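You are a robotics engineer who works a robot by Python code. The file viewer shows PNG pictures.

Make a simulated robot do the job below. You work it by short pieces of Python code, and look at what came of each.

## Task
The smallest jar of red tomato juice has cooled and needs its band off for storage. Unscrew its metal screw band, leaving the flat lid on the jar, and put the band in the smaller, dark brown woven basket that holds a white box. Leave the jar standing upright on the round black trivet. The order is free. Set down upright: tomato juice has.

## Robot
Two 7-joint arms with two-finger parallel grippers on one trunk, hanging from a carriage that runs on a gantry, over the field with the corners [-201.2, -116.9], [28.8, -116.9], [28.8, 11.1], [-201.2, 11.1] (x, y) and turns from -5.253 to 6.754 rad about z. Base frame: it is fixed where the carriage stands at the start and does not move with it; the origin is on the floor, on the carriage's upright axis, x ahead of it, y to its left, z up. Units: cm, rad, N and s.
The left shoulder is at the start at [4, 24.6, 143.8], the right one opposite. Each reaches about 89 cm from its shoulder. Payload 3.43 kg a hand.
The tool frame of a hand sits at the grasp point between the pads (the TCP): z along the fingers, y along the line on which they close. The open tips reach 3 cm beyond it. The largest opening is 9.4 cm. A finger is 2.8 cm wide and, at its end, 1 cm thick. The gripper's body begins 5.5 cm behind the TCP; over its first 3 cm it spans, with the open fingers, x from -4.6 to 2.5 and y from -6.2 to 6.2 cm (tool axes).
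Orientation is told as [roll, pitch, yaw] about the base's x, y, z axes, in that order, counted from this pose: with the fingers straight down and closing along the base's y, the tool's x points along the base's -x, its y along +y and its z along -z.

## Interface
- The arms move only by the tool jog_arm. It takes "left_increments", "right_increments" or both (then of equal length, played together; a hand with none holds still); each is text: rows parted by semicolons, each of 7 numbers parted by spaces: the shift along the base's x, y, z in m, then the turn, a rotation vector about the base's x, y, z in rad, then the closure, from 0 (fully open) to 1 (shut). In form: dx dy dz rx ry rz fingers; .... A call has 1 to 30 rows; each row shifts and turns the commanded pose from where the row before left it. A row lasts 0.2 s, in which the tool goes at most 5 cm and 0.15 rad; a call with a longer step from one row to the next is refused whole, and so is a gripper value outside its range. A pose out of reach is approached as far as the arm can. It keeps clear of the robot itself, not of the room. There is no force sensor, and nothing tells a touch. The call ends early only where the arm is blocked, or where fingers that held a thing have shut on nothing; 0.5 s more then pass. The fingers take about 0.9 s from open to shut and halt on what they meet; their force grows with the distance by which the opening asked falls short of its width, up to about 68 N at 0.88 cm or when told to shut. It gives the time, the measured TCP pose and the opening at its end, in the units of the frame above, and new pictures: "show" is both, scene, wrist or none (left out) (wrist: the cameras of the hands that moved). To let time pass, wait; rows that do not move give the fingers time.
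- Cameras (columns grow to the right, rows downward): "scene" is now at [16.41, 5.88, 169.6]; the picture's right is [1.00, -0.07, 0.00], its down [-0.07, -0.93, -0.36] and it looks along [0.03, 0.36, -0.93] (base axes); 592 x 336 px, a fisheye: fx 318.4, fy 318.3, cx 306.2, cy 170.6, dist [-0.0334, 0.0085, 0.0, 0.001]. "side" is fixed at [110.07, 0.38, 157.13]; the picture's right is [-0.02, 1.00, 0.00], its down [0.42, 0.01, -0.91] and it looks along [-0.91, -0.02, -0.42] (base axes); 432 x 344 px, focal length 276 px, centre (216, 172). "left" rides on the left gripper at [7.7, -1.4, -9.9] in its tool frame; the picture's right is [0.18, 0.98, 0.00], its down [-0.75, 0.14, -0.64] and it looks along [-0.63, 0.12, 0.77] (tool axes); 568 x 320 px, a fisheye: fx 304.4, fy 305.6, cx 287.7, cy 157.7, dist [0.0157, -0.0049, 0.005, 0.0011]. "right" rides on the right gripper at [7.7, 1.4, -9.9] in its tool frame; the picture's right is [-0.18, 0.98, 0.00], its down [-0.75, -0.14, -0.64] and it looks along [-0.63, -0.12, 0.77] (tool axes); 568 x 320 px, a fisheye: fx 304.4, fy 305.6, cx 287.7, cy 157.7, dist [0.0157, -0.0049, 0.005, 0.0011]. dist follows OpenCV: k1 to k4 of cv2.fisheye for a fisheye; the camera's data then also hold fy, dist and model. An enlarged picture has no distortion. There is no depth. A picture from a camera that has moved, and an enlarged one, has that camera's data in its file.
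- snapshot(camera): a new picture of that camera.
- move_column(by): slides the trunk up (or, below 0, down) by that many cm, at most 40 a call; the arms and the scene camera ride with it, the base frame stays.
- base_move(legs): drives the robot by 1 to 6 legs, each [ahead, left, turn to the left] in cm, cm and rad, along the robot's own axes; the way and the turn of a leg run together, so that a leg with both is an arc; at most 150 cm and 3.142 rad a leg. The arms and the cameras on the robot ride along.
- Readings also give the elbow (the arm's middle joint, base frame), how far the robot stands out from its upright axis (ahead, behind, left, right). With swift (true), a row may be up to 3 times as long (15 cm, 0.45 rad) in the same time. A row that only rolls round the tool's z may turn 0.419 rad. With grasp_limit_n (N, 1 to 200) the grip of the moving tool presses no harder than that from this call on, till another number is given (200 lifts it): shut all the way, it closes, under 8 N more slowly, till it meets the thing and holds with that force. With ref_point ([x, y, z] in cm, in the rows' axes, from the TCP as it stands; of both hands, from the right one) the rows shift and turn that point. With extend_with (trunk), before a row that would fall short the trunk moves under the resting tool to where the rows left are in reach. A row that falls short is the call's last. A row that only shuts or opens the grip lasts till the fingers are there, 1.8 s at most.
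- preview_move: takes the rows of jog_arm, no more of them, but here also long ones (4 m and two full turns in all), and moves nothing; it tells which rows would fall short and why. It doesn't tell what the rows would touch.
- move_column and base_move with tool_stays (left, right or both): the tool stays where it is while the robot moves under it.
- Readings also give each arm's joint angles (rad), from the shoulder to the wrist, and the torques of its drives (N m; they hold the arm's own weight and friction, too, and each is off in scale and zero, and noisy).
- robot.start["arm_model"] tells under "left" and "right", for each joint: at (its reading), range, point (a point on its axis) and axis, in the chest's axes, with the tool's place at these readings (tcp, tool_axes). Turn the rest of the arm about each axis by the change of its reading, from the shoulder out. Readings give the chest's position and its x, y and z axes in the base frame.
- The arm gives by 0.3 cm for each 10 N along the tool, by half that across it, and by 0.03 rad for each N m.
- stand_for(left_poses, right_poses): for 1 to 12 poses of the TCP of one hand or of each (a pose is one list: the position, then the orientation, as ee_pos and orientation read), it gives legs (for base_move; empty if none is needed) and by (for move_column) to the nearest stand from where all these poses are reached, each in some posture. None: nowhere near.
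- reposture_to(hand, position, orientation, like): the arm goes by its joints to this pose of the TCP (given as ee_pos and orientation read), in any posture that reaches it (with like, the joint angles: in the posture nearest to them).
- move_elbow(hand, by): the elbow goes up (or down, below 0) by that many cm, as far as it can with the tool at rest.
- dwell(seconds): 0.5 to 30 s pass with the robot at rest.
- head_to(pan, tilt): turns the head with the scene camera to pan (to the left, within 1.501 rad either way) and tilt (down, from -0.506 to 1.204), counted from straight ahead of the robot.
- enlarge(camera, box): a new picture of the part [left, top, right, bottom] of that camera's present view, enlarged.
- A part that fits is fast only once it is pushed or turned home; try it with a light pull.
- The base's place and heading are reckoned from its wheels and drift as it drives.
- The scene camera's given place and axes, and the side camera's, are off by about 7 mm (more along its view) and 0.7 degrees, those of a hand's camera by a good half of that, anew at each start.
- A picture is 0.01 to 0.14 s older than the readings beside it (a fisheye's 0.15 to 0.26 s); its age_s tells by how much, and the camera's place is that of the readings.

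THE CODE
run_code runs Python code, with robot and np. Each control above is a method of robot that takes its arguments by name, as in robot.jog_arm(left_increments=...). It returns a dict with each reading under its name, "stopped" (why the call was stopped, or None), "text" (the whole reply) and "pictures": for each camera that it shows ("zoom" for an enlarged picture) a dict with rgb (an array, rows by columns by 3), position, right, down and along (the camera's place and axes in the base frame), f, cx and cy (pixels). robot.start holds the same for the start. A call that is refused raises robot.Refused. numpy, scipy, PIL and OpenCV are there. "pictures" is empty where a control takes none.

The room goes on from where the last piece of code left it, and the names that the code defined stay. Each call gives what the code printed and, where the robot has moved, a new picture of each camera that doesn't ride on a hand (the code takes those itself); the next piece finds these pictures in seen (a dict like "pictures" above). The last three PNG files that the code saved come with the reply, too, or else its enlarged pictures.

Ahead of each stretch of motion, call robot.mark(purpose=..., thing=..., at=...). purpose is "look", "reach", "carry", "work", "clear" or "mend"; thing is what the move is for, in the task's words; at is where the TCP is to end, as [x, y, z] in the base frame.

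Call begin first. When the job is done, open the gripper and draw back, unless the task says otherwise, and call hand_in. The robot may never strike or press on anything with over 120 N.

Request:
begin()

```text
The code runs in /workdir/runs/start0.
time_s: 0.0
left_ee_pos: [36.35, 47.99, 129.55]
left_orientation: [0.001, -0.001, 0.0]
left_finger_gap: 9.41
left_joint angles: [2.145, -0.248, 1.77, 2.033, 1.267, 0.473, 2.909]
left_joint torques: [16.19, -2.66, -7.69, -4.04, 0.0, 0.0, -0.01]
left_elbow: [32.74, 19.32, 161.55]
right_ee_pos: [54.0, -37.4, 137.13]
right_orientation: [0.001, -0.002, -0.001]
right_finger_gap: 9.4
right_joint angles: [2.388, 0.646, -2.384, 1.388, -1.459, 0.653, 2.086]
right_joint torques: [20.79, -5.97, 8.34, -5.06, 0.03, 0.08, 0.0]
right_elbow: [24.76, -43.09, 162.95]
trunk travel left (down, up): [-67.1, 11.0]
robot x, y, heading: [-0.26, -0.01, 0.006]
stands out: [59.3, 9.4, 54.1, 51.6]
chest position: [-0.1, 0.08, 143.84]
chest axes: [[1.0, 0.0, 0.0], [0.0, 1.0, 0.0], [0.0, 0.0, 1.0]]
head pan, tilt: [1.499, 1.201]
at 0 s; pictures: scene, side
```

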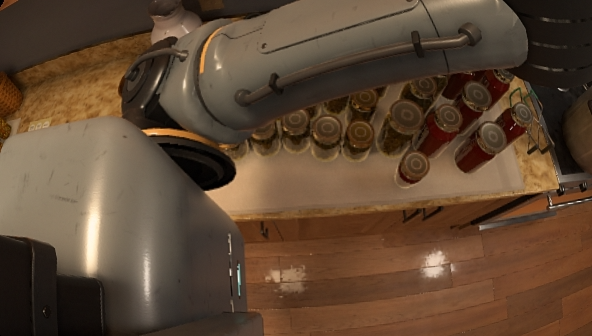

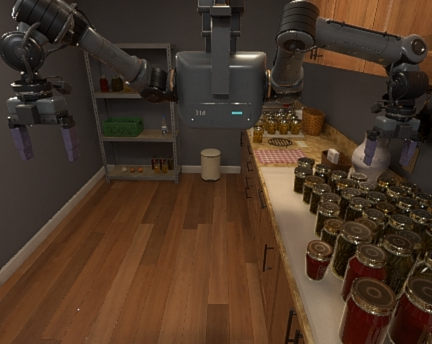

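```python
from PIL import Image
import cv2, json
def save(p,name):
    Image.fromarray(np.asarray(p['rgb']).astype(np.uint8)).save(name)
print(robot.start.keys())
print(robot.start['arm_model'])
for k,v in robot.start['pictures'].items():
    print(k,{a:b for a,b in v.items() if a!='rgb'})
r=robot.enlarge(camera='side',box=[240,90,380,200]); save(r['pictures']['zoom'],'a.png'); z1=r['pictures']['zoom']
r=robot.enlarge(camera='side',box=[280,200,432,344]); save(r['pictures']['zoom'],'b.png'); z2=r['pictures']['zoom']
r=robot.enlarge(camera='scene',box=[360,60,560,220]); save(r['pictures']['zoom'],'c.png'); z3=r['pictures']['zoom']
print({a:b for a,b in z3.items() if a!='rgb'})
```

```text
dict_keys(['stopped', 'text', 'time_s', 'left_ee_pos', 'left_orientation', 'left_finger_gap', 'left_joint angles', 'left_joint torques', 'left_elbow', 'right_ee_pos', 'right_orientation', 'right_finger_gap', 'right_joint angles', 'right_joint torques', 'right_elbow', 'trunk travel left (down, up)', 'robot x, y, heading', 'stands out', 'chest position', 'chest axes', 'head pan, tilt', 'pictures', 'arm_model'])
{'left': {'at': [2.14501, -0.24766, 1.77011, 2.03348, 1.26624, 0.47264, 2.90946], 'range': [[-1.15192, 2.96706], [-0.40143, 2.56563], [-2.56563, 2.56563], [0.03491, 2.51327], [-1.46608, 1.46608], [-2.00713, 2.00713], [-3.00197, 3.00197]], 'point': [[4.0, 17.32, 0.0], [4.0, 24.62, 0.0], [12.27, 22.13, 5.35], [32.54, 19.28, 17.73], [32.8, 47.09, 11.6], [36.27, 47.91, 4.64], [36.27, 47.91, -0.86]], 'axis': [[0.0, -1.0, 0.0], [-0.5432, 0.0, 0.8396], [-0.8139, 0.2452, -0.5267], [-0.4917, 0.192, 0.8493], [-0.8664, -0.2048, -0.4553], [-0.23, 0.9732, -0.0001], [-0.0002, 0.0001, 1.0]], 'slides': [False, False, False, False, False, False, False], 'tcp': [36.27, 47.9, -14.36], 'tool_axes': [[-1.0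, 0.0001, -0.0002], [0.0001, 1.0, -0.0001], [0.0002, -0.0001, -1.0]]}, 'right': {'at': [2.38709, 0.6463, -2.38342, 1.38841, -1.45997, 0.65275, 2.08549], 'range': [[-1.15192, 2.96706], [-0.40143, 2.56563], [-2.56563, 2.56563], [0.03491, 2.51327], [-1.46608, 1.46608], [-2.00713, 2.00713], [-3.00197, 3.00197]], 'point': [[4.0, -17.32, 0.0], [4.0, -24.62, 0.0], [9.56, -30.74, 5.91], [25.07, -43.3, 19.1], [51.72, -33.28, 18.54], [54.06, -37.41, 12.33], [54.06, -37.41, 6.83]], 'axis': [[0.0, -1.0, 0.0], [0.7286, 0.0, -0.685], [0.5468, -0.6022, 0.5816], [-0.2015, 0.5796, 0.7896], [0.3903, -0.6918, 0.6075], [0.8706, 0.4921, 0.001], [0.0009, 0.0004, -1.0]], 'slides': [False, False, False, False, False, False, False], 'tcp': [54.08, -37.4, -6.67], 'tool_axes': [[-1.0, 0.0002, -0.0009], [0.0002, 1.0, 0.0004], [0.0009, 0.0004, -1.0]]}}
scene {'position': array([ 16.41,   5.88, 169.6 ]), 'right': array([ 0.9975, -0.0707,  0.    ]), 'down': array([-0.0659, -0.9297, -0.3624]), 'along': array([ 0.0256,  0.3614, -0.932 ]), 'f': 318.4, 'cx': 306.2, 'cy': 170.6, 'fy': 318.3, 'dist': array([-0.0334,  0.0085,  0.    ,  0.001 ]), 'model': 'fisheye', 'age_s': 0.195}
right {'position': array([ 46.19, -35.87, 147.19]), 'right': array([0.1838, 0.983 , 0.0011]), 'down': array([ 0.7529, -0.1415,  0.6428]), 'along': array([ 0.6319, -0.1174, -0.7661]), 'f': 304.4, 'cx': 287.7, 'cy': 157.7, 'fy': 305.6, 'dist': array([ 0.0157, -0.0049,  0.005 ,  0.0011]), 'model': 'fisheye', 'age_s': 0.173}
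left {'position': array([ 28.54,  46.41, 139.38]), 'right': array([-0.1839,  0.9829,  0.0012]), 'down': array([0.7543, 0.1404, 0.6414]), 'along': array([ 0.6303,  0.1189, -0.7672]), 'f': 304.4, 'cx': 287.7, 'cy': 157.7, 'fy': 305.6, 'dist': array([ 0.0157, -0.0049,  0.005 ,  0.0011]), 'model': 'fisheye', 'age_s': 0.233}
side {'position': array([110.07,   0.38, 157.13]), 'right': array([-0.021 ,  0.9998,  0.    ]), 'down': array([ 0.4221,  0.0089, -0.9065]), 'along': array([-0.9063, -0.019 , -0.4222]), 'f': 276.4, 'cx': 216.0, 'cy': 172.0, 'age_s': 0.021}
{'position': array([ 16.41,   5.88, 169.6 ]), 'right': array([ 0.9975, -0.0707,  0.    ]), 'down': array([-0.0659, -0.9297, -0.3624]), 'along': array([ 0.0256,  0.3614, -0.932 ]), 'f': 619.5, 'cx': -106.2, 'cy': 383.6, 'age_s': 0.195}
at 0 s; pictures: a.png, b.png, c.png
```

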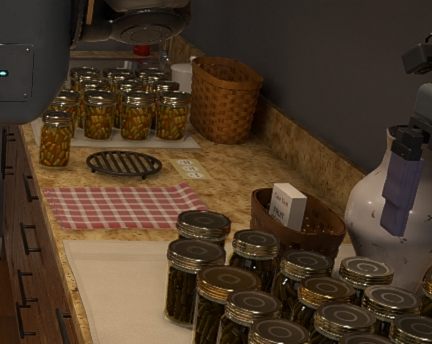

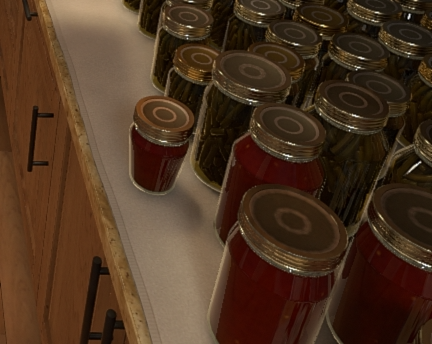

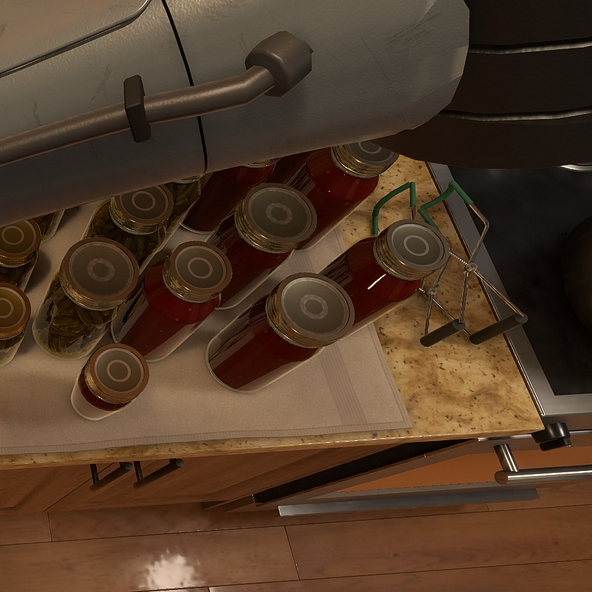

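```python
def ray(p,u,v):
    if p.get('model')=='fisheye':
        K=np.array([[p['f'],0,p['cx']],[0,p['fy'],p['cy']],[0,0,1.]])
        xy=cv2.fisheye.undistortPoints(np.array([[[u,v]]],float),K,np.array(p['dist'],float))[0,0]
    else:
        xy=[(u-p['cx'])/p['f'],(v-p['cy'])/p.get('fy',p['f'])]
    d=xy[0]*np.array(p['right'])+xy[1]*np.array(p['down'])+np.array(p['along'])
    return np.array(p['position'],float),d/np.linalg.norm(d)
def onz(p,u,v,z):
    o,d=ray(p,u,v); return o+d*(z-o[2])/d[2]
def tri(*obs):
    A=np.zeros((3,3));b=np.zeros(3);rs=[]
    for p,u,v in obs:
        o,d=ray(p,u,v);M=np.eye(3)-np.outer(d,d);A+=M;b+=M@o;rs.append((o,M))
    x=np.linalg.solve(A,b)
    return x,[float(np.linalg.norm(M@(x-o))) for o,M in rs]
def proj(p,X):
    X=np.atleast_2d(np.array(X,float))-np.array(p['position'])
    c=np.stack([X@p['right'],X@p['down'],X@p['along']],1)
    if p.get('model')=='fisheye':
        r=np.hypot(c[:,0],c[:,1]);th=np.arctan2(r,c[:,2]);k=p['dist']
        td=th*(1+k[0]*th**2+k[1]*th**4+k[2]*th**6+k[3]*th**8)
        return np.stack([p['cx']+p['f']*td*c[:,0]/r,p['cy']+p['fy']*td*c[:,1]/r],1)
    return np.stack([p['cx']+p['f']*c[:,0]/c[:,2],p['cy']+p.get('fy',p['f'])*c[:,1]/c[:,2]],1)
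np.set_printoptions(precision=3,suppress=True)
print(tri((z2,165,114),(z3,118,371)))
print(tri((z2,294,220),(z3,313,308)))
print(tri((z2,288,126),(z3,200,268)))
print(tri((z2,252,71),(z3,100,270)))
def zoom(cam,box,name):
    z=robot.enlarge(camera=cam,box=box)['pictures']['zoom']; save(z,name); return z
def snap(cam,name,s=2):
    z=robot.snapshot(camera=cam)['pictures'][cam]
    im=Image.fromarray(np.asarray(z['rgb']).astype(np.uint8)); im.resize((im.width*s,im.height*s),Image.LANCZOS).save(name); return z
L0=snap('left','a.png')
z4=zoom('side',[295,228,355,288],'b.png')
z5=zoom('scene',[385,138,445,198],'c.png')
```

```text
(array([ 44.443,  30.811, 102.284]), [0.8386326702484009, 0.8386326702483823])
(array([ 65.413,  34.874, 107.792]), [0.6682094304759373, 0.6682094304759252])
(array([ 53.479,  40.129, 108.616]), [0.8914886524795202, 0.8914886524795123])
(array([ 42.554,  41.219, 107.716]), [0.8736143829584753, 0.8736143829584664])
at 0 s; pictures: a.png, b.png, c.png
```

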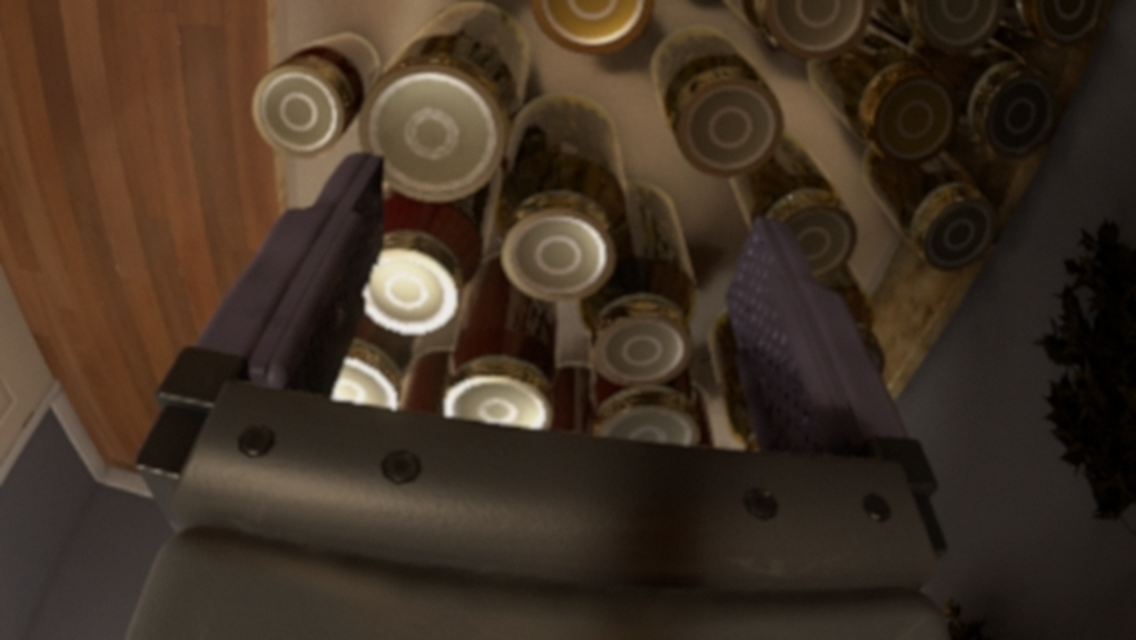

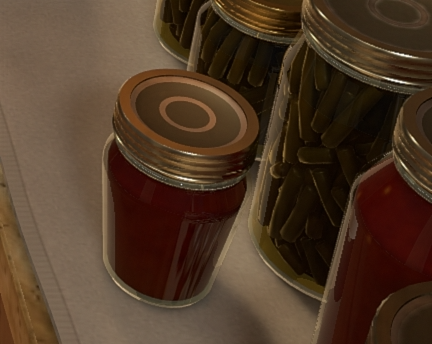

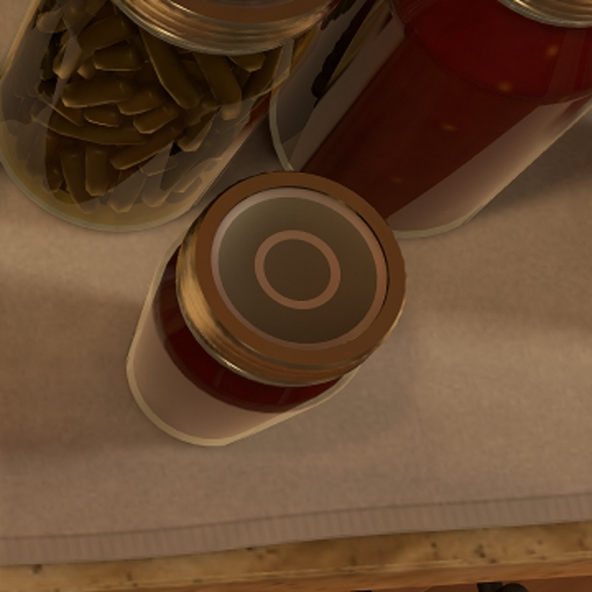

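```python
print(tri((z4,187,114),(z5,297,270),(L0,296/2,111/2)))
print(tri((z4,187,114),(L0,296/2,111/2)))
print(tri((z5,297,270),(L0,296/2,111/2)))
z6=zoom('side',[250,120,320,175],'a.png')
z7=zoom('side',[305,130,375,185],'b.png')
z8=zoom('side',[80,50,200,190],'c.png')
```

```text
(array([ 44.599,  30.609, 102.51 ]), [0.8587063826207294, 0.9645525607456185, 0.21693776015488925])
(array([ 44.81 ,  30.022, 102.129]), [0.23639328874351648, 0.23639328874351323])
(array([ 44.034,  31.064, 104.017]), [0.04639847014951001, 0.04639847014948826])
at 0 s; pictures: a.png, b.png, c.png
```

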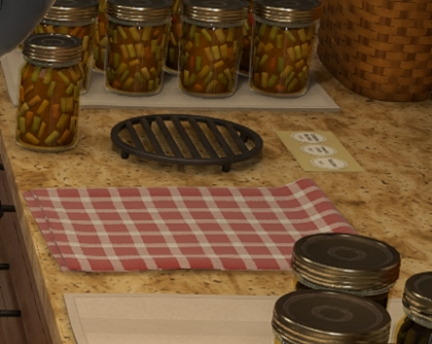

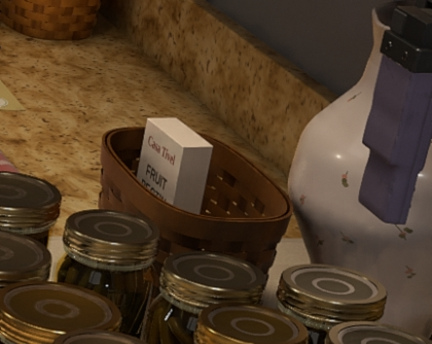

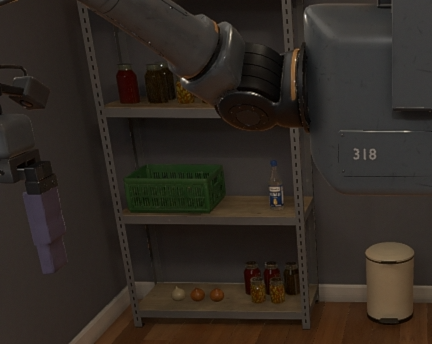

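```python
for z in (91,92,93):
    print(z,'jar bottom front (side)',onz(z4,172,308,z),'scene',onz(z5,160,430,z))
    print(' trivet',onz(z6,186,136,z+2),onz(z6,111,135,z+2),onz(z6,262,141,z+2))
    print(' cloth',onz(z6,22,190,z),onz(z6,62,270,z),onz(z6,310,180,z))
    print(' towel corner',onz(z6,64,294,z))
    print(' jar near trivet',onz(z6,48,150,z))
    print(' basket',onz(z7,103,135,z+10),onz(z7,290,210,z+10), 'box',onz(z7,180,132,z+14))
    print(' edge',onz(z6,0,135,z),onz(z6,58,340,z),onz(z2,35,5,z),onz(z2,150,340,z))
# lid size
for (u,v) in [(117,95),(259,130),(170,69),(205,158)]: print(onz(z4,u,v,102.1))
for (u,v) in [(188,260),(406,280),(290,171),(305,367)]: print(onz(z5,u,v,102.5))
import sys
print(robot.start['text'])
```

```text
91 jar bottom front (side) [46.961 30.066 91.   ] scene [43.034 30.014 91.   ]
 trivet [-80.214  42.52   93.   ] [-80.394  33.837  93.   ] [-78.6    50.963  93.   ]
 cloth [-67.227  22.246  91.   ] [-44.848  23.892  91.   ] [-71.1    54.832  91.   ]
 towel corner [-39.026  23.366  91.   ]
 jar near trivet [-80.691  26.665  91.   ]
 basket [-39.463  57.738 101.   ] [-22.054  67.587 101.   ] box [-29.683  60.548 105.   ]
 edge [-86.053  21.524  91.   ] [-28.813  21.559  91.   ] [ 0.373 20.969 91.   ] [66.006 23.359 91.   ]
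92 jar bottom front (side) [47.916 29.617 92.   ] scene [42.695 29.707 92.   ]
 trivet [-77.247  41.863  94.   ] [-77.424  33.315  94.   ] [-75.658  50.174  94.   ]
 cloth [-64.546  21.915  92.   ] [-42.505  23.537  92.   ] [-68.36   54.008  92.   ]
 towel corner [-36.772  23.018  92.   ]
 jar near trivet [-77.807  26.268  92.   ]
 basket [-36.799  56.717 102.   ] [-19.7   66.39 102.  ] box [-27.002  59.394 106.   ]
 edge [-83.087  21.204  92.   ] [-26.713  21.239  92.   ] [ 2.031 20.657 92.   ] [66.673 23.012 92.   ]
93 jar bottom front (side) [48.87  29.168 93.   ] scene [42.356 29.4   93.   ]
 trivet [-74.28   41.206  95.   ] [-74.454  32.794  95.   ] [-72.716  49.385  95.   ]
 cloth [-61.865  21.585  93.   ] [-40.162  23.181  93.   ] [-65.621  53.185  93.   ]
 towel corner [-34.517  22.67   93.   ]
 jar near trivet [-74.922  25.87   93.   ]
 basket [-34.135  55.695 103.   ] [-17.346  65.193 103.   ] box [-24.321  58.24  107.   ]
 edge [-80.121  20.884  93.   ] [-24.613  20.919  93.   ] [ 3.69  20.346 93.   ] [67.339 22.664 93.   ]
[ 43.193  26.65  102.1  ]
[ 45.763  33.141 102.1  ]
[ 41.001  30.095 102.1  ]
[ 47.889  29.707 102.1  ]
[ 41.114  32.244 102.5  ]
[ 48.117  31.035 102.5  ]
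[ 45.111  35.195 102.5  ]
[ 44.195  28.271 102.5  ]
time_s: 0.0
left_ee_pos: [36.35, 47.99, 129.55]
left_orientation: [0.001, -0.001, 0.0]
left_finger_gap: 9.41
left_joint angles: [2.145, -0.248, 1.77, 2.033, 1.267, 0.473, 2.909]
left_joint torques: [16.19, -2.66, -7.69, -4.04, 0.0, 0.0, -0.01]
left_elbow: [32.74, 19.32, 161.55]
right_ee_pos: [54.0, -37.4, 137.13]
right_orientation: [0.001, -0.002, -0.001]
right_finger_gap: 9.4
right_joint angles: [2.388, 0.646, -2.384, 1.388, -1.459, 0.653, 2.086]
right_joint torques: [20.79, -5.97, 8.34, -5.06, 0.03, 0.08, 0.0]
right_elbow: [24.76, -43.09, 162.95]
trunk travel left (down, up): [-67.1, 11.0]
robot x, y, heading: [-0.26, -0.01, 0.006]
stands out: [59.3, 9.4, 54.1, 51.6]
chest position: [-0.1, 0.08, 143.84]
chest axes: [[1.0, 0.0, 0.0], [0.0, 1.0, 0.0], [0.0, 0.0, 1.0]]
head pan, tilt: [1.499, 1.201]
at 0 s; pictures: none, as the robot has not moved
```

```python
z9=zoom('side',[270,0,432,130],'a.png')
z10=zoom('side',[0,0,130,170],'b.png')
z11=zoom('side',[340,30,432,180],'c.png')
```

```text
at 0 s; pictures: a.png, b.png, c.png
```

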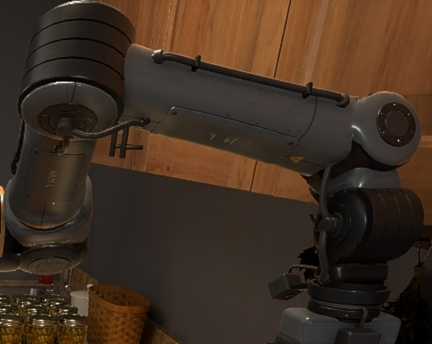

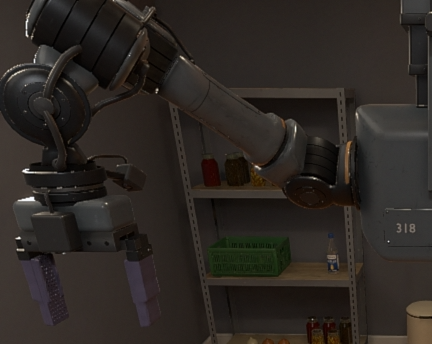

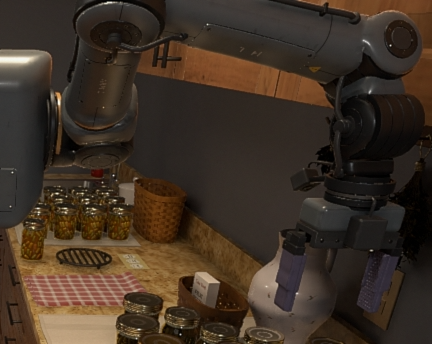

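```python
def ony(p,u,v,y):
    o,d=ray(p,u,v); return o+d*(y-o[1])/d[1]
for y in (48,52,56,60): print(y,ony(z9,100,163,y),ony(z9,315,203,y), ony(z9,125,155,y-3))
print('backsplash foot',onz(z7,100,22,92),onz(z7,285,175,92))
from scipy.spatial.transform import Rotation as Rot
from scipy.optimize import least_squares
AM=robot.start['arm_model']
def fk(hand,q,pts=False):
    m=AM[hand];R=np.eye(3);t=np.zeros(3);P=[]
    for i in range(7):
        p=np.array(m['point'][i]);a=np.array(m['axis'][i]);a=a/np.linalg.norm(a)
        P.append(R@p+t)
        Ri=Rot.from_rotvec(a*(q[i]-m['at'][i])).as_matrix()
        t=R@(p-Ri@p)+t;R=R@Ri
    pos=R@np.array(m['tcp'])+t;Rt=R@np.array(m['tool_axes']).T
    return (pos,Rt,np.array(P)) if pts else (pos,Rt)
R0=np.diag([-1.,1,-1])
def rpy2R(o): return Rot.from_euler('xyz',o).as_matrix()@R0
def R2rpy(R): return Rot.from_matrix(R@R0.T).as_euler('xyz')
def Rz(a): return Rot.from_rotvec([0,0,a]).as_matrix()
def toolR(az,tilt):
    # fingers point toward azimuth az, tilt below horizontal; camera up/behind
    z=np.array([np.cos(az)*np.cos(tilt),np.sin(az)*np.cos(tilt),-np.sin(tilt)])
    x=np.array([np.cos(az)*np.sin(tilt),np.sin(az)*np.sin(tilt),np.cos(tilt)])
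    return np.stack([x,np.cross(z,x),z],1)
def ik(hand,pos,R,chest,head,q0,w=0.02):
    Rc=Rz(head);p=Rc.T@(np.array(pos)-chest);Rl=Rc.T@R
    rg=np.array(AM[hand]['range'])
    def f(q):
        a,b=fk(hand,q);return np.r_[(a-p),30*Rot.from_matrix(b@Rl.T).as_rotvec(),w*(q-q0)]
    s=least_squares(f,np.clip(q0,rg[:,0]+1e-3,rg[:,1]-1e-3),bounds=(rg[:,0],rg[:,1]))
    return s.x,np.linalg.norm(s.fun[:6]),np.minimum(s.x-rg[:,0],rg[:,1]-s.x).min()
def iks(hand,pos,R,chest,head,n=25):
    rg=np.array(AM[hand]['range']);rng=np.random.default_rng(0);out=[]
    for i in range(n):
        q,e,m=ik(hand,pos,R,np.array(chest),head,rng.uniform(rg[:,0],rg[:,1]))
        if e<0.05: out.append((m,q,Rz(head)@fk(hand,q,True)[2][3]+chest))
    out.sort(key=lambda a:-a[0]);return out
D=np.radians
for ch in ([20,-25,143.8],[20,-25,128],[20,-30,120]):
    print(ch)
    for m,q,e in iks('right',[44.7,29.5,96.7],toolR(D(100),D(12)),ch,np.pi/2)[:5]: print(round(m,2),q,e)
print(R2rpy(toolR(D(100),D(12))))
```

```text
48 [-58.821  48.    147.744] [ 25.476  48.    148.415] [-32.978  45.    150.524]
52 [-73.007  52.    146.955] [ 18.371  52.    147.683] [-45.801  49.    149.932]
56 [-87.194  56.    146.167] [ 11.265  56.    146.951] [-58.625  53.    149.339]
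60 [-101.38    60.     145.378] [  4.159  60.    146.219] [-71.449  57.    148.747]
backsplash foot [-104.946   79.972   92.   ] [-52.309  81.68   92.   ]
[20, -25, 143.8]
0.65 [ 0.191  0.729 -1.025  1.532  0.62  -0.145 -2.356] [ 65.194 -14.272 117.549]
0.59 [ 0.547  0.803 -1.596  1.493  0.872 -0.307 -2.111] [ 66.821  -7.65  121.741]
0.58 [ 0.573  0.803 -1.637  1.49   0.887 -0.32  -2.095] [ 66.818  -7.191 122.023]
0.47 [ 0.013  0.608 -0.694  1.553  0.424 -0.068 -2.533] [ 62.325 -18.227 114.877]
0.43 [-0.019  0.574 -0.626  1.557  0.377 -0.054 -2.574] [ 61.477 -19.025 114.311]
[20, -25, 128]
0.52 [ 0.903  1.077 -1.772  1.993  0.8   -0.59  -2.135] [ 73.007  -6.659 115.908]
0.51 [ 0.644  1.077 -1.45   2.001  0.703 -0.55  -2.209] [ 72.981  -9.404 113.205]
0.5 [ 0.319  1.014 -1.035  2.01   0.563 -0.502 -2.315] [ 71.969 -13.148 109.343]
0.49 [ 0.03   0.846 -0.621  2.02   0.365 -0.454 -2.462] [ 68.791 -17.731 104.278]
0.47 [-0.054  0.746 -0.474  2.023  0.267 -0.438 -2.534] [ 66.569 -19.613 102.038]
[20, -30, 120]
0.49 [ 1.167  1.12  -1.759  2.026  0.485 -0.687 -1.908] [ 73.769 -10.095 112.582]
0.48 [ 0.893  1.117 -1.428  2.03   0.41  -0.664 -1.993] [ 73.721 -11.988 109.302]
0.48 [ 0.582  1.062 -1.044  2.033  0.312 -0.641 -2.103] [ 72.886 -14.303 105.103]
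0.48 [ 0.333  0.944 -0.708  2.036  0.196 -0.622 -2.229] [ 70.868 -16.723 100.438]
0.47 [ 0.148  0.74  -0.403  2.038  0.037 -0.61  -2.397] [ 66.569 -19.347  94.868]
[ 0.     1.361 -1.396]
at 0 s; pictures: none, as the robot has not moved
```

```python
for ch in ([-68,-20,143.8],[-68,-14,143.8],[-68,-20,134]):
    print(ch)
    for az in (125,140):
        for m,q,e in iks('right',[-76.3,41.3,99],toolR(D(az),D(12)),ch,np.pi/2,12)[:2]: print(' R',az,round(m,2),q,e)
    for m,q,e in iks('left',[-77,42,106],rpy2R([0,0,np.pi/2]),ch,np.pi/2,16)[:6]: print(' L',round(m,2),q,e)
for ch in ([-20,-10,143.8],[-20,-10,134]):
    print(ch)
    for m,q,e in iks('left',[-28,62,100],rpy2R([0,0,np.pi/2]),ch,np.pi/2,12)[:3]: print(' Lb',round(m,2),q,e)
R0p=snap('right','a.png',1)
```

```text
[-68, -20, 143.8]
 R 125 0.59 [ 0.733  0.184 -1.559  1.074  0.473 -0.182 -2.171] [-40.259   6.701 118.649]
 R 125 0.55 [ 0.96   0.145 -2.012  1.042  0.623 -0.358 -1.794] [-41.281  11.036 123.249]
 R 140 0.63 [ 0.717  0.225 -1.384  1.037  0.175  0.127 -2.287] [-38.834   6.589 118.765]
 R 140 0.6 [ 0.955  0.198 -1.922  0.992  0.498  0.009 -1.844] [-39.592  10.96  123.392]
 L 0.18 [ 0.862 -0.226 -0.426  0.768  1.218 -1.765 -0.765] [-83.769  10.704 124.671]
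 L 0.15 [ 1.683 -0.026 -2.418  0.944 -0.882  0.557  2.695] [-89.673  17.861 145.256]
 L 0.0 [ 1.324  0.015 -1.338  0.529 -1.466 -0.319  2.039] [-90.079  17.069 136.225]
[-68, -14, 143.8]
 R 125 0.67 [ 0.686  0.268 -1.635  1.287  0.59  -0.289 -2.25 ] [-37.435  11.067 117.751]
 R 125 0.61 [ 0.878  0.235 -1.957  1.264  0.713 -0.421 -2.009] [-38.327  15.118 121.411]
 R 140 0.71 [ 0.679  0.335 -1.496  1.278  0.296 -0.003 -2.288] [-35.198  10.916 118.241]
 R 140 0.68 [ 0.896  0.308 -1.888  1.25   0.527 -0.098 -2.006] [-35.935  15.31  122.314]
 L 0.09 [ 1.812  0.061 -2.45   1.332 -0.762  0.419  2.91 ] [-92.712  23.525 149.587]
 L 0.0 [ 0.643 -0.012 -0.657  1.273  1.011 -2.007 -0.408] [-90.299  12.266 118.184]
 L 0.0 [ 1.338  0.239 -1.517  1.107 -1.466 -0.201  2.423] [-97.596  22.784 136.194]
[-68, -20, 134]
 R 125 0.73 [ 0.926  0.325 -1.643  1.416  0.421 -0.438 -2.085] [-35.519  10.329 113.934]
 R 125 0.61 [ 1.138  0.289 -1.959  1.405  0.519 -0.528 -1.831] [-36.516  13.732 118.947]
 R 140 0.78 [ 0.888  0.378 -1.483  1.374  0.155 -0.109 -2.135] [-33.76    9.5   113.631]
 R 140 0.72 [ 1.105  0.361 -1.842  1.361  0.354 -0.16  -1.882] [-34.253  12.908 118.549]
 L 0.12 [ 1.912 -0.001 -2.441  1.103 -0.89   0.674  2.762] [-90.584  16.719 143.096]
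[-20, -10, 143.8]
[-20, -10, 134]
at 0 s; pictures: a.png
```

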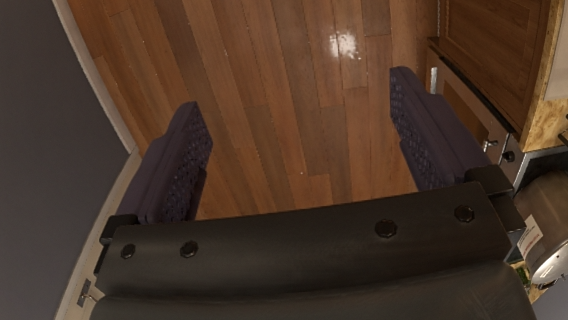

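```python
def ikc(hand,pos,zdir,chest,head,q0):
    # axis-only IK, maximise the margin of joints 1..6
    Rc=Rz(head);p=Rc.T@(np.array(pos)-np.array(chest));zl=Rc.T@np.array(zdir,float)
    rg=np.array(AM[hand]['range'])[:6]
    def f(q):
        a,b=fk(hand,np.r_[q,0]);mg=np.minimum(q-rg[:,0],rg[:,1]-q)
        return np.r_[(a-p),30*(b[:,2]-zl),0.3*np.exp(-mg*3)]
    s=least_squares(f,np.array(q0[:6]),bounds=(rg[:,0],rg[:,1]))
    q=np.r_[s.x,0];a,b,P=fk(hand,q,True)
    return q,round(float(np.linalg.norm(s.fun[:6])),2),round(float(np.minimum(s.x-rg[:,0],rg[:,1]-s.x).min()),2),Rc@P[3]+chest,round(float(R2rpy(Rc@b)[2]),2)
qL=np.array(robot.start['left_joint angles'])
for z in (143.8,135,125):
  for y in (-18,-10,-3):
    for x in (-70,-55,-40):
        print([x,y,z],*ikc('left',[-77,42,106],[0,0,-1],np.array([x,y,z]),np.pi/2,qL))
for ch in ([-10,0,135],[-10,5,135],[-10,-8,135]):
    print(ch,*ikc('left',[-28,62,100],[0,0,-1],np.array(ch),np.pi/2,qL))
    print(ch,*ikc('left',[-28,62,100],[0,0.34,-.94],np.array(ch),np.pi/2,qL))
```

```text
[-70, -18, 143.8] [ 1.625 -0.401  2.566  0.728  0.924  0.731  0.   ] 3.27 0.0 [-82.946  17.942 142.903] -2.62
[-55, -18, 143.8] [ 1.749 -0.401  2.399  1.205  0.895  0.406  0.   ] 0.01 0.0 [-68.325  17.909 147.207] -2.27
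[-40, -18, 143.8] [ 1.65  -0.148  2.203  1.078  1.043  0.351  0.   ] 0.0 0.25 [-62.113  19.917 144.656] -2.14
[-70, -10, 143.8] [ 1.639 -0.401  2.566  0.825  1.042  0.711  0.   ] 8.96 0.0 [-82.946  25.952 143.364] -2.64
[-55, -10, 143.8] [ 1.897 -0.401  2.566  1.551  0.767  0.322  0.   ] 2.36 0.0 [-67.946  25.003 151.54 ] -2.02
[-40, -10, 143.8] [ 1.79  -0.254  2.306  1.532  0.898  0.236  0.   ] 0.0 0.15 [-58.355  27.031 149.009] -1.86
[-70, -3, 143.8] [ 1.707 -0.401  2.566  1.103  1.08   0.565  0.   ] 13.72 0.0 [-82.946  32.908 145.528] -2.47
[-55, -3, 143.8] [ 1.947 -0.401  2.566  1.797  0.8    0.182  0.   ] 4.87 0.0 [-67.946  31.579 153.077] -1.87
[-40, -3, 143.8] [ 1.875 -0.285  2.373  1.819  0.817  0.125  0.   ] 0.01 0.12 [-57.186  33.274 151.58 ] -1.68
[-70, -18, 135] [ 1.786 -0.401  2.566  0.755  1.121  0.798  0.   ] 3.88 0.0 [-82.946  17.673 139.232] -2.74
[-55, -18, 135] [ 1.971 -0.401  2.482  1.327  0.913  0.525  0.   ] 0.02 0.0 [-68.141  16.367 145.171] -2.21
[-40, -18, 135] [ 1.859 -0.167  2.251  1.212  1.062  0.479  0.   ] 0.0 0.23 [-61.383  18.974 142.725] -2.07
[-70, -10, 135] [ 1.796 -0.401  2.566  0.809  1.272  0.81   0.   ] 9.61 0.0 [-82.946  25.627 139.565] -2.82
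[-55, -10, 135] [ 2.101 -0.401  2.566  1.637  0.851  0.446  0.   ] 2.98 0.0 [-67.946  22.791 148.862] -2.01
[-40, -10, 135] [ 2.011 -0.264  2.329  1.644  0.909  0.38   0.   ] 0.0 0.14 [-57.98   25.038 147.245] -1.8
[-70, -3, 135] [ 1.901 -0.401  2.566  1.147  1.265  0.675  0.   ] 14.57 0.0 [-82.946  31.976 142.85 ] -2.57
[-55, -3, 135] [ 2.182 -0.401  2.566  1.906  0.857  0.329  0.   ] 5.37 0.0 [-67.946  28.589 151.123] -1.83
[-40, -3, 135] [ 2.12  -0.291  2.387  1.93   0.809  0.29   0.   ] 0.01 0.11 [-56.952  30.391 150.322] -1.61
[-70, -18, 125] [ 1.961 -0.401  2.566  0.765  1.333  0.854  0.   ] 3.23 0.0 [-82.946  16.446 134.704] -2.89
[-55, -18, 125] [ 2.145 -0.401  2.458  1.339  1.062  0.65   0.   ] 0.01 0.0 [-68.196  14.149 140.314] -2.27
[-40, -18, 125] [ 2.065 -0.151  2.291  1.251  1.109  0.658  0.   ] 0.0 0.25 [-61.832  16.766 139.25 ] -2.07
[-70, -10, 125] [ 1.994 -0.401  2.566  0.849  1.466  0.851  0.   ] 8.95 0.0 [-82.946  24.115 135.686] -2.94
[-55, -10, 125] [ 2.318 -0.401  2.566  1.67   0.943  0.621  0.   ] 2.83 0.0 [-67.946  19.141 144.725] -2.04
[-40, -10, 125] [ 2.234 -0.263  2.333  1.683  0.945  0.574  0.   ] 0.0 0.14 [-57.994  21.572 143.796] -1.79
[-70, -3, 125] [ 2.11  -0.401  2.566  1.155  1.466  0.785  0.   ] 14.08 0.0 [-82.946  29.668 139.117] -2.73
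[-55, -3, 125] [ 2.433 -0.401  2.566  1.943  0.917  0.549  0.   ] 5.3 0.0 [-67.946  23.717 147.473] -1.86
[-40, -3, 125] [ 2.376 -0.298  2.384  1.975  0.81   0.516  0.   ] 0.01 0.1 [-56.714  25.512 147.227] -1.58
[-10, 0, 135] [ 1.802 -0.401  2.488  1.121  0.874  0.527  0.   ] 0.02 0.0 [-23.127  35.643 139.905] -2.33
[-10, 0, 135] [ 1.875 -0.401  2.566  1.353  0.657  0.155  0.   ] 4.21 0.0 [-22.946  35.169 142.044] -2.13
[-10, 5, 135] [ 1.882 -0.401  2.566  1.311  0.83   0.488  0.   ] 2.35 0.0 [-22.946  40.121 142.251] -2.21
[-10, 5, 135] [ 1.928 -0.401  2.566  1.545  0.724  0.04   0.   ] 6.5 0.0 [-22.946  39.751 143.687] -2.01
[-10, -8, 135] [ 1.531 -0.115  2.566  0.359  0.982  0.873  0.   ] 1.17 0.0 [-32.434  29.719 131.039] -2.58
[-10, -8, 135] [ 1.773 -0.401  2.517  1.077  0.589  0.282  0.   ] 0.03 0.0 [-23.061  27.756 138.919] -2.27
at 0 s; pictures: none, as the robot has not moved
```

```python
qL2=np.array([1.8,0.2,-2.2,1.3,-1.0,0.4,0])
for z in (143.8,132):
  for y in (-20,-12):
    for x in (-75,-65,-55,-45,-38):
        ch=np.array([x,y,z])
        print([x,y,z],'Lout',*ikc('left',[-77,42,106],[0,0,-1],ch,np.pi/2,qL2))
        if x>=-45: print('      Lin',*ikc('left',[-77,42,106],[0,0,-1],ch,np.pi/2,qL))
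        print('      R',*ikc('right',[-76.3,41.3,99],toolR(D(140),D(12))[:,2],ch,np.pi/2,[.7,.3,-1.5,1.3,.3,0,0]))
for ch in ([-15,2,135],[-25,5,135],[-35,8,135],[-15,2,143.8],[5,2,135]):
    print(ch,*ikc('left',[-28,62,100],[0,0,-1],np.array(ch),np.pi/2,qL2))
    print(ch,*ikc('left',[-28,62,100],[0.15,0.3,-.94],np.array(ch),np.pi/2,qL2))
```

```text
[-75, -20, 143.8] Lout [ 1.545 -0.218 -2.28   0.597 -1.104  0.548  0.   ] 0.02 0.18 [-89.973  16.497 140.925] -0.96
      R [ 0.687  0.385 -1.333  1.147  0.134  0.18   0.   ] 0.0 0.79 [-40.471   5.201 119.101] -2.45
[-65, -20, 143.8] Lout [ 1.595  0.092 -2.155  0.898 -1.11   0.37   0.   ] 0.0 0.36 [-90.137  18.005 142.903] -0.89
      R [ 0.743  0.148 -1.436  0.966  0.211  0.111  0.   ] 0.0 0.55 [-38.441   7.291 119.072] -2.44
[-55, -20, 143.8] Lout [ 1.612  0.31  -2.143  1.003 -1.104  0.325  0.   ] 0.0 0.36 [-87.467  17.102 143.478] -0.76
      R [ 0.751 -0.192 -1.383  0.576  0.2    0.176  0.   ] 0.01 0.21 [-39.876   6.728 120.328] -2.46
[-45, -20, 143.8] Lout [ 1.605  0.469 -2.142  0.967 -1.114  0.331  0.   ] 0.0 0.35 [-82.585  15.447 143.189] -0.57
      Lin [ 1.635 -0.203  2.215  0.996  1.052  0.383  0.   ] 0.0 0.2 [-65.236  17.736 144.102] -2.27
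      R [ 0.767 -0.401 -1.337  0.399  0.173  0.138  0.   ] 4.09 0.0 [-36.419   5.349 122.714] -2.5
[-38, -20, 143.8] Lout [ 1.584  0.534 -2.15   0.855 -1.126  0.373  0.   ] 0.0 0.34 [-77.623  14.506 142.5  ] -0.4
      Lin [ 1.599 -0.044  2.185  0.874  1.093  0.401  0.   ] 0.0 0.36 [-63.67   17.994 142.952] -2.22
      R [ 0.813 -0.401 -1.523  0.501  0.208 -0.009  0.   ] 8.83 0.0 [-29.496   5.864 123.308] -2.43
[-75, -12, 143.8] Lout [ 1.646  0.026 -2.115  1.219 -1.08   0.25   0.   ] 0.0 0.39 [-97.83   25.96  144.736] -1.24
      R [ 0.515  0.508 -1.277  1.446  0.168  0.059  0.   ] 0.0 0.91 [-36.516   8.095 117.221] -2.5
[-65, -12, 143.8] Lout [ 1.672  0.284 -2.123  1.401 -1.068  0.181  0.   ] 0.0 0.4 [-96.562  25.259 145.548] -1.14
      R [ 0.601  0.28  -1.415  1.294  0.265 -0.037  0.   ] 0.0 0.68 [-33.976  11.287 116.511] -2.49
[-55, -12, 143.8] Lout [ 1.678  0.517 -2.123  1.471 -1.082  0.141  0.   ] 0.0 0.38 [-94.048  22.764 145.474] -0.96
      R [ 0.661  0.002 -1.511  1.024  0.33  -0.068  0.   ] 0.0 0.4 [-33.433  12.944 117.159] -2.47
[-45, -12, 143.8] Lout [ 1.674  0.711 -2.12   1.444 -1.101  0.137  0.   ] 0.0 0.36 [-89.722  19.42  145.009] -0.74
      Lin [ 1.806 -0.325  2.363  1.493  0.869  0.273  0.   ] 0.01 0.08 [-60.886  24.421 149.276] -1.96
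      R [ 0.647 -0.401 -1.399  0.496  0.293  0.091  0.   ] 0.18 0.0 [-36.456  10.509 120.206] -2.5
[-38, -12, 143.8] Lout [ 1.665  0.814 -2.116  1.366 -1.114  0.157  0.   ] 0.0 0.35 [-85.426  17.233 144.559] -0.57
      Lin [ 1.74  -0.199  2.251  1.406  0.954  0.264  0.   ] 0.0 0.2 [-58.305  25.538 147.541] -1.91
      R [ 0.71  -0.401 -1.56   0.595  0.299 -0.069  0.   ] 5.28 0.0 [-29.499  11.554 121.096] -2.44
[-75, -20, 132] Lout [ 1.822 -0.15  -2.267  0.841 -1.151  0.665  0.   ] 0.01 0.25 [-92.176  16.593 138.3  ] -1.05
      R [ 0.791  0.547 -1.28   1.518  0.011 -0.064  0.   ] 0.0 0.95 [-35.313   6.312 111.195] -2.42
[-65, -20, 132] Lout [ 1.867  0.121 -2.228  1.08  -1.144  0.545  0.   ] 0.0 0.32 [-91.243  17.005 140.089] -0.98
      R [ 0.882  0.319 -1.423  1.375  0.104 -0.164  0.   ] 0.0 0.72 [-32.68    9.882 111.299] -2.41
[-55, -20, 132] Lout [ 1.885  0.331 -2.236  1.16  -1.164  0.49   0.   ] 0.0 0.3 [-88.298  15.828 140.312] -0.83
      R [ 0.948  0.047 -1.524  1.125  0.166 -0.2    0.   ] 0.0 0.45 [-31.905  11.691 112.288] -2.39
[-45, -20, 132] Lout [ 1.883  0.49  -2.255  1.119 -1.2    0.475  0.   ] 0.0 0.27 [-83.433  14.135 139.646] -0.62
      Lin [ 1.906 -0.224  2.289  1.158  1.096  0.548  0.   ] 0.0 0.18 [-64.396  16.365 141.091] -2.19
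      R [ 0.972 -0.315 -1.562  0.667  0.181 -0.112  0.   ] 0.01 0.09 [-33.865   9.815 114.41 ] -2.38
[-38, -20, 132] Lout [ 1.865  0.563 -2.274  1.013 -1.23   0.493  0.   ] 0.0 0.24 [-78.677  13.223 138.751] -0.45
      Lin [ 1.873 -0.074  2.254  1.062  1.118  0.576  0.   ] 0.0 0.31 [-62.518  17.008 140.238] -2.12
      R [ 0.993 -0.401 -1.589  0.62   0.161 -0.152  0.   ] 4.2 0.0 [-29.499   9.064 115.579] -2.36
[-75, -12, 132] Lout [ 1.938  0.042 -2.156  1.376 -1.077  0.466  0.   ] 0.0 0.39 [-98.452  24.314 142.576] -1.34
      R [ 0.621  0.647 -1.23   1.788  0.062 -0.192  0.   ] 0.0 0.73 [-32.311   9.61  109.173] -2.46
[-65, -12, 132] Lout [ 1.965  0.294 -2.179  1.541 -1.093  0.39   0.   ] 0.0 0.37 [-96.978  23.31  143.086] -1.23
      R [ 0.733  0.409 -1.391  1.65   0.167 -0.311  0.   ] 0.0 0.81 [-29.738  14.048 108.371] -2.46
[-55, -12, 132] Lout [ 1.981  0.523 -2.207  1.603 -1.138  0.34   0.   ] 0.0 0.33 [-94.357  20.803 142.516] -1.04
      R [ 0.825  0.142 -1.516  1.424  0.247 -0.372  0.   ] 0.0 0.54 [-28.695  17.091 109.081] -2.44
[-45, -12, 132] Lout [ 1.993  0.716 -2.236  1.569 -1.193  0.315  0.   ] 0.0 0.27 [-90.012  17.563 141.387] -0.81
      Lin [ 2.089 -0.337  2.394  1.623  0.913  0.455  0.   ] 0.01 0.06 [-60.428  21.523 146.188] -1.91
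      R [ 0.877 -0.166 -1.588  1.08   0.273 -0.354  0.   ] 0.0 0.24 [-29.066  17.269 110.936] -2.41
[-38, -12, 132] Lout [ 1.996  0.821 -2.255  1.486 -1.231  0.314  0.   ] 0.0 0.24 [-85.754  15.466 140.457] -0.62
      Lin [ 2.026 -0.211  2.284  1.544  0.97   0.46   0.   ] 0.0 0.19 [-57.834  23.095 144.947] -1.83
      R [ 0.899 -0.401 -1.624  0.763  0.26  -0.285  0.   ] 0.84 0.0 [-29.496  15.356 113.226] -2.39
[-15, 2, 135] [ 1.692  0.189 -2.156  1.122 -1.102  0.343  0.   ] 0.0 0.36 [-43.444  39.722 137.365] -0.98
[-15, 2, 135] [ 1.6    0.49  -1.935  1.486 -0.929 -0.12   0.   ] 0.06 0.54 [-52.981  37.287 134.819] -0.97
[-25, 5, 135] [ 1.692  0.005 -2.141  1.121 -1.096  0.349  0.   ] 0.0 0.37 [-47.168  42.844 137.437] -1.17
[-25, 5, 135] [ 1.619  0.272 -1.959  1.49  -0.951 -0.16   0.   ] 0.06 0.51 [-55.94   42.425 135.433] -1.18
[-35, 8, 135] [ 1.659 -0.23  -2.118  0.97  -1.133  0.383  0.   ] 0.01 0.17 [-49.291  44.391 136.226] -1.26
[-35, 8, 135] [ 1.606  0.023 -1.942  1.384 -1.002 -0.169  0.   ] 0.06 0.42 [-57.482  45.953 135.06 ] -1.34
[-15, 2, 143.8] [ 1.473  0.137 -2.095  0.909 -1.076  0.239  0.   ] 0.0 0.39 [-41.567  39.613 138.924] -0.86
[-15, 2, 143.8] [ 1.353  0.46  -1.823  1.322 -0.862 -0.232  0.   ] 0.06 0.6 [-51.945  36.783 136.191] -0.79
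[5, 2, 135] [ 1.697  0.565 -2.16   1.149 -1.129  0.305  0.   ] 0.0 0.34 [-35.577  35.975 137.065] -0.62
[5, 2, 135] [ 1.568  0.889 -1.886  1.466 -0.915 -0.011  0.   ] 0.06 0.55 [-44.052  29.652 133.967] -0.58
at 0 s; pictures: none, as the robot has not moved
```

```python
def leg(p0,p1):
    d=Rz(-p0[2])[:2,:2]@(np.array(p1[:2])-np.array(p0[:2]));t=p1[2]-p0[2]
    if abs(t)<1e-4: return [float(d[0]),float(d[1]),0.0]
    V=np.array([[np.sin(t),-(1-np.cos(t))],[1-np.cos(t),np.sin(t)]])/t
    a=np.linalg.solve(V,d);return [float(a[0]),float(a[1]),float(t)]
p0=robot.start['robot x, y, heading'];p1=[1,-11,0.22];p2=[24,-24,np.pi/2]
legs=[leg(p0,p1),leg(p1,p2)];print(legs)
robot.mark(purpose='reach',thing='smallest jar of red tomato juice',at=[44.7,29.5,96.7])
S=robot.base_move(legs=legs);print(S['stopped'])
robot.mark(purpose='look',thing='smallest jar of red tomato juice',at=list(map(float,S['right_ee_pos'])))
S=robot.head_to(pan=0.15,tilt=1.0);print(S['text'])
sc1=snap('scene','a.png')
```

```text
[[0.01275963941623253, -11.083122502153039, 0.214], [4.5737124186599285, -28.17173326324927, 1.3507963267948966]]
None
time_s: 6.5
left_ee_pos: [-23.02, 12.65, 129.53]
left_orientation: [0.0, 0.0, 1.551]
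left_finger_gap: 9.41
left_joint angles: [2.145, -0.248, 1.77, 2.033, 1.267, 0.473, 2.909]
left_joint torques: [16.37, -2.66, -7.72, -4.33, 0.0, 0.0, 0.01]
left_elbow: [5.36, 8.15, 161.73]
right_ee_pos: [62.62, 28.71, 137.12]
right_orientation: [0.0, -0.002, 1.55]
right_finger_gap: 9.4
right_joint angles: [2.388, 0.646, -2.384, 1.388, -1.459, 0.653, 2.086]
right_joint torques: [20.62, -6.43, 8.2, -5.39, 0.05, 0.08, 0.03]
right_elbow: [68.13, -0.43, 162.88]
trunk travel left (down, up): [-67.1, 11.0]
robot x, y, heading: [24.17, -24.35, 1.546]
stands out: [59.3, 9.4, 54.1, 51.6]
chest position: [24.22, -24.61, 143.75]
chest axes: [[0.0201, 0.9998, 0.0], [-0.9998, 0.0201, 0.0], [0.0, 0.0, 1.0]]
head pan, tilt: [0.152, 1.002]
at 6 s; pictures: scene, side, a.png
```

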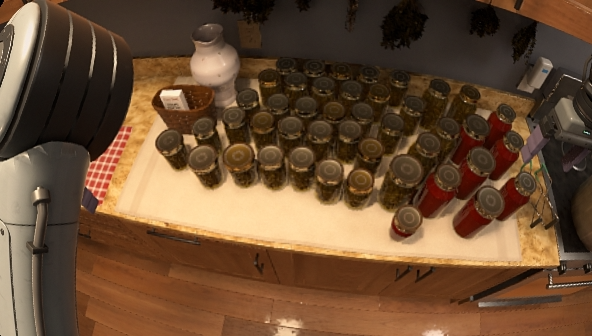

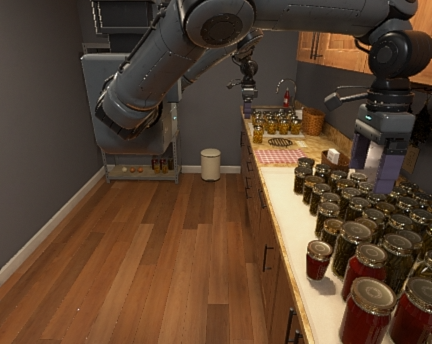

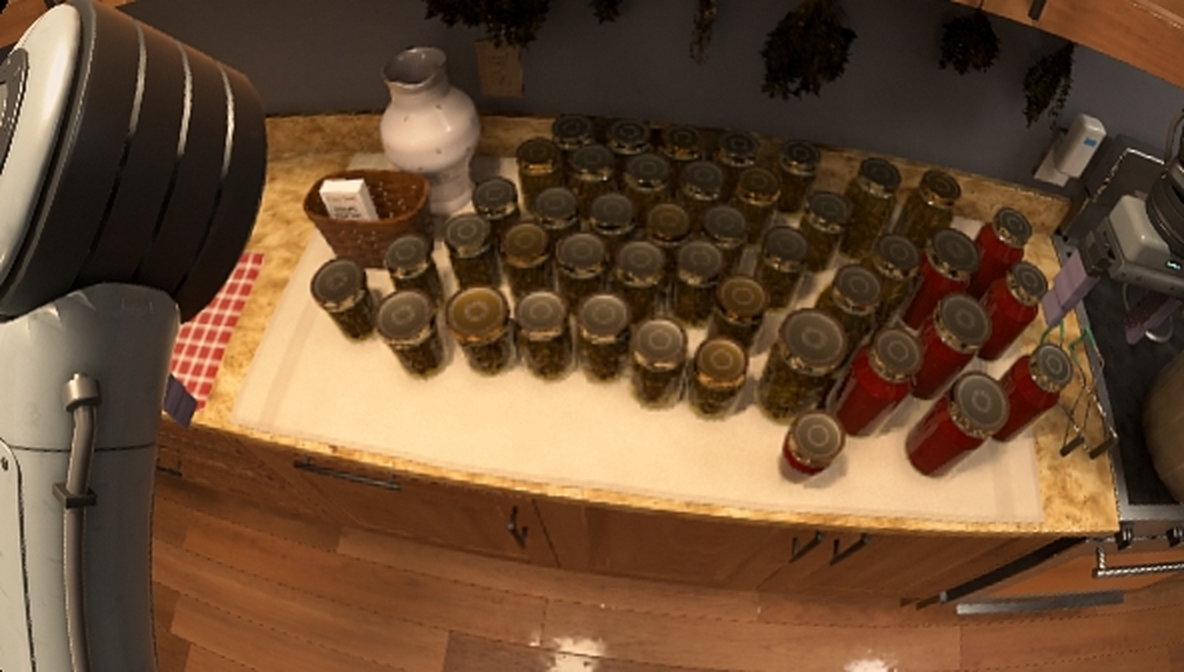

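```python
z12=zoom('scene',[377,192,437,252],'a.png')
R1=snap('right','b.png');L1=snap('left','c.png')
print({a:b for a,b in sc1.items() if a!='rgb'})
```

```text
{'position': array([ 23.5 ,  -1.27, 170.92]), 'right': array([0.991, 0.132, 0.   ]), 'down': array([ 0.111, -0.835, -0.538]), 'along': array([-0.071,  0.534, -0.843]), 'f': 318.4, 'cx': 306.2, 'cy': 170.6, 'fy': 318.3, 'dist': array([-0.033,  0.009,  0.   ,  0.001]), 'model': 'fisheye', 'age_s': 0.204}
at 6 s; pictures: a.png, b.png, c.png
```

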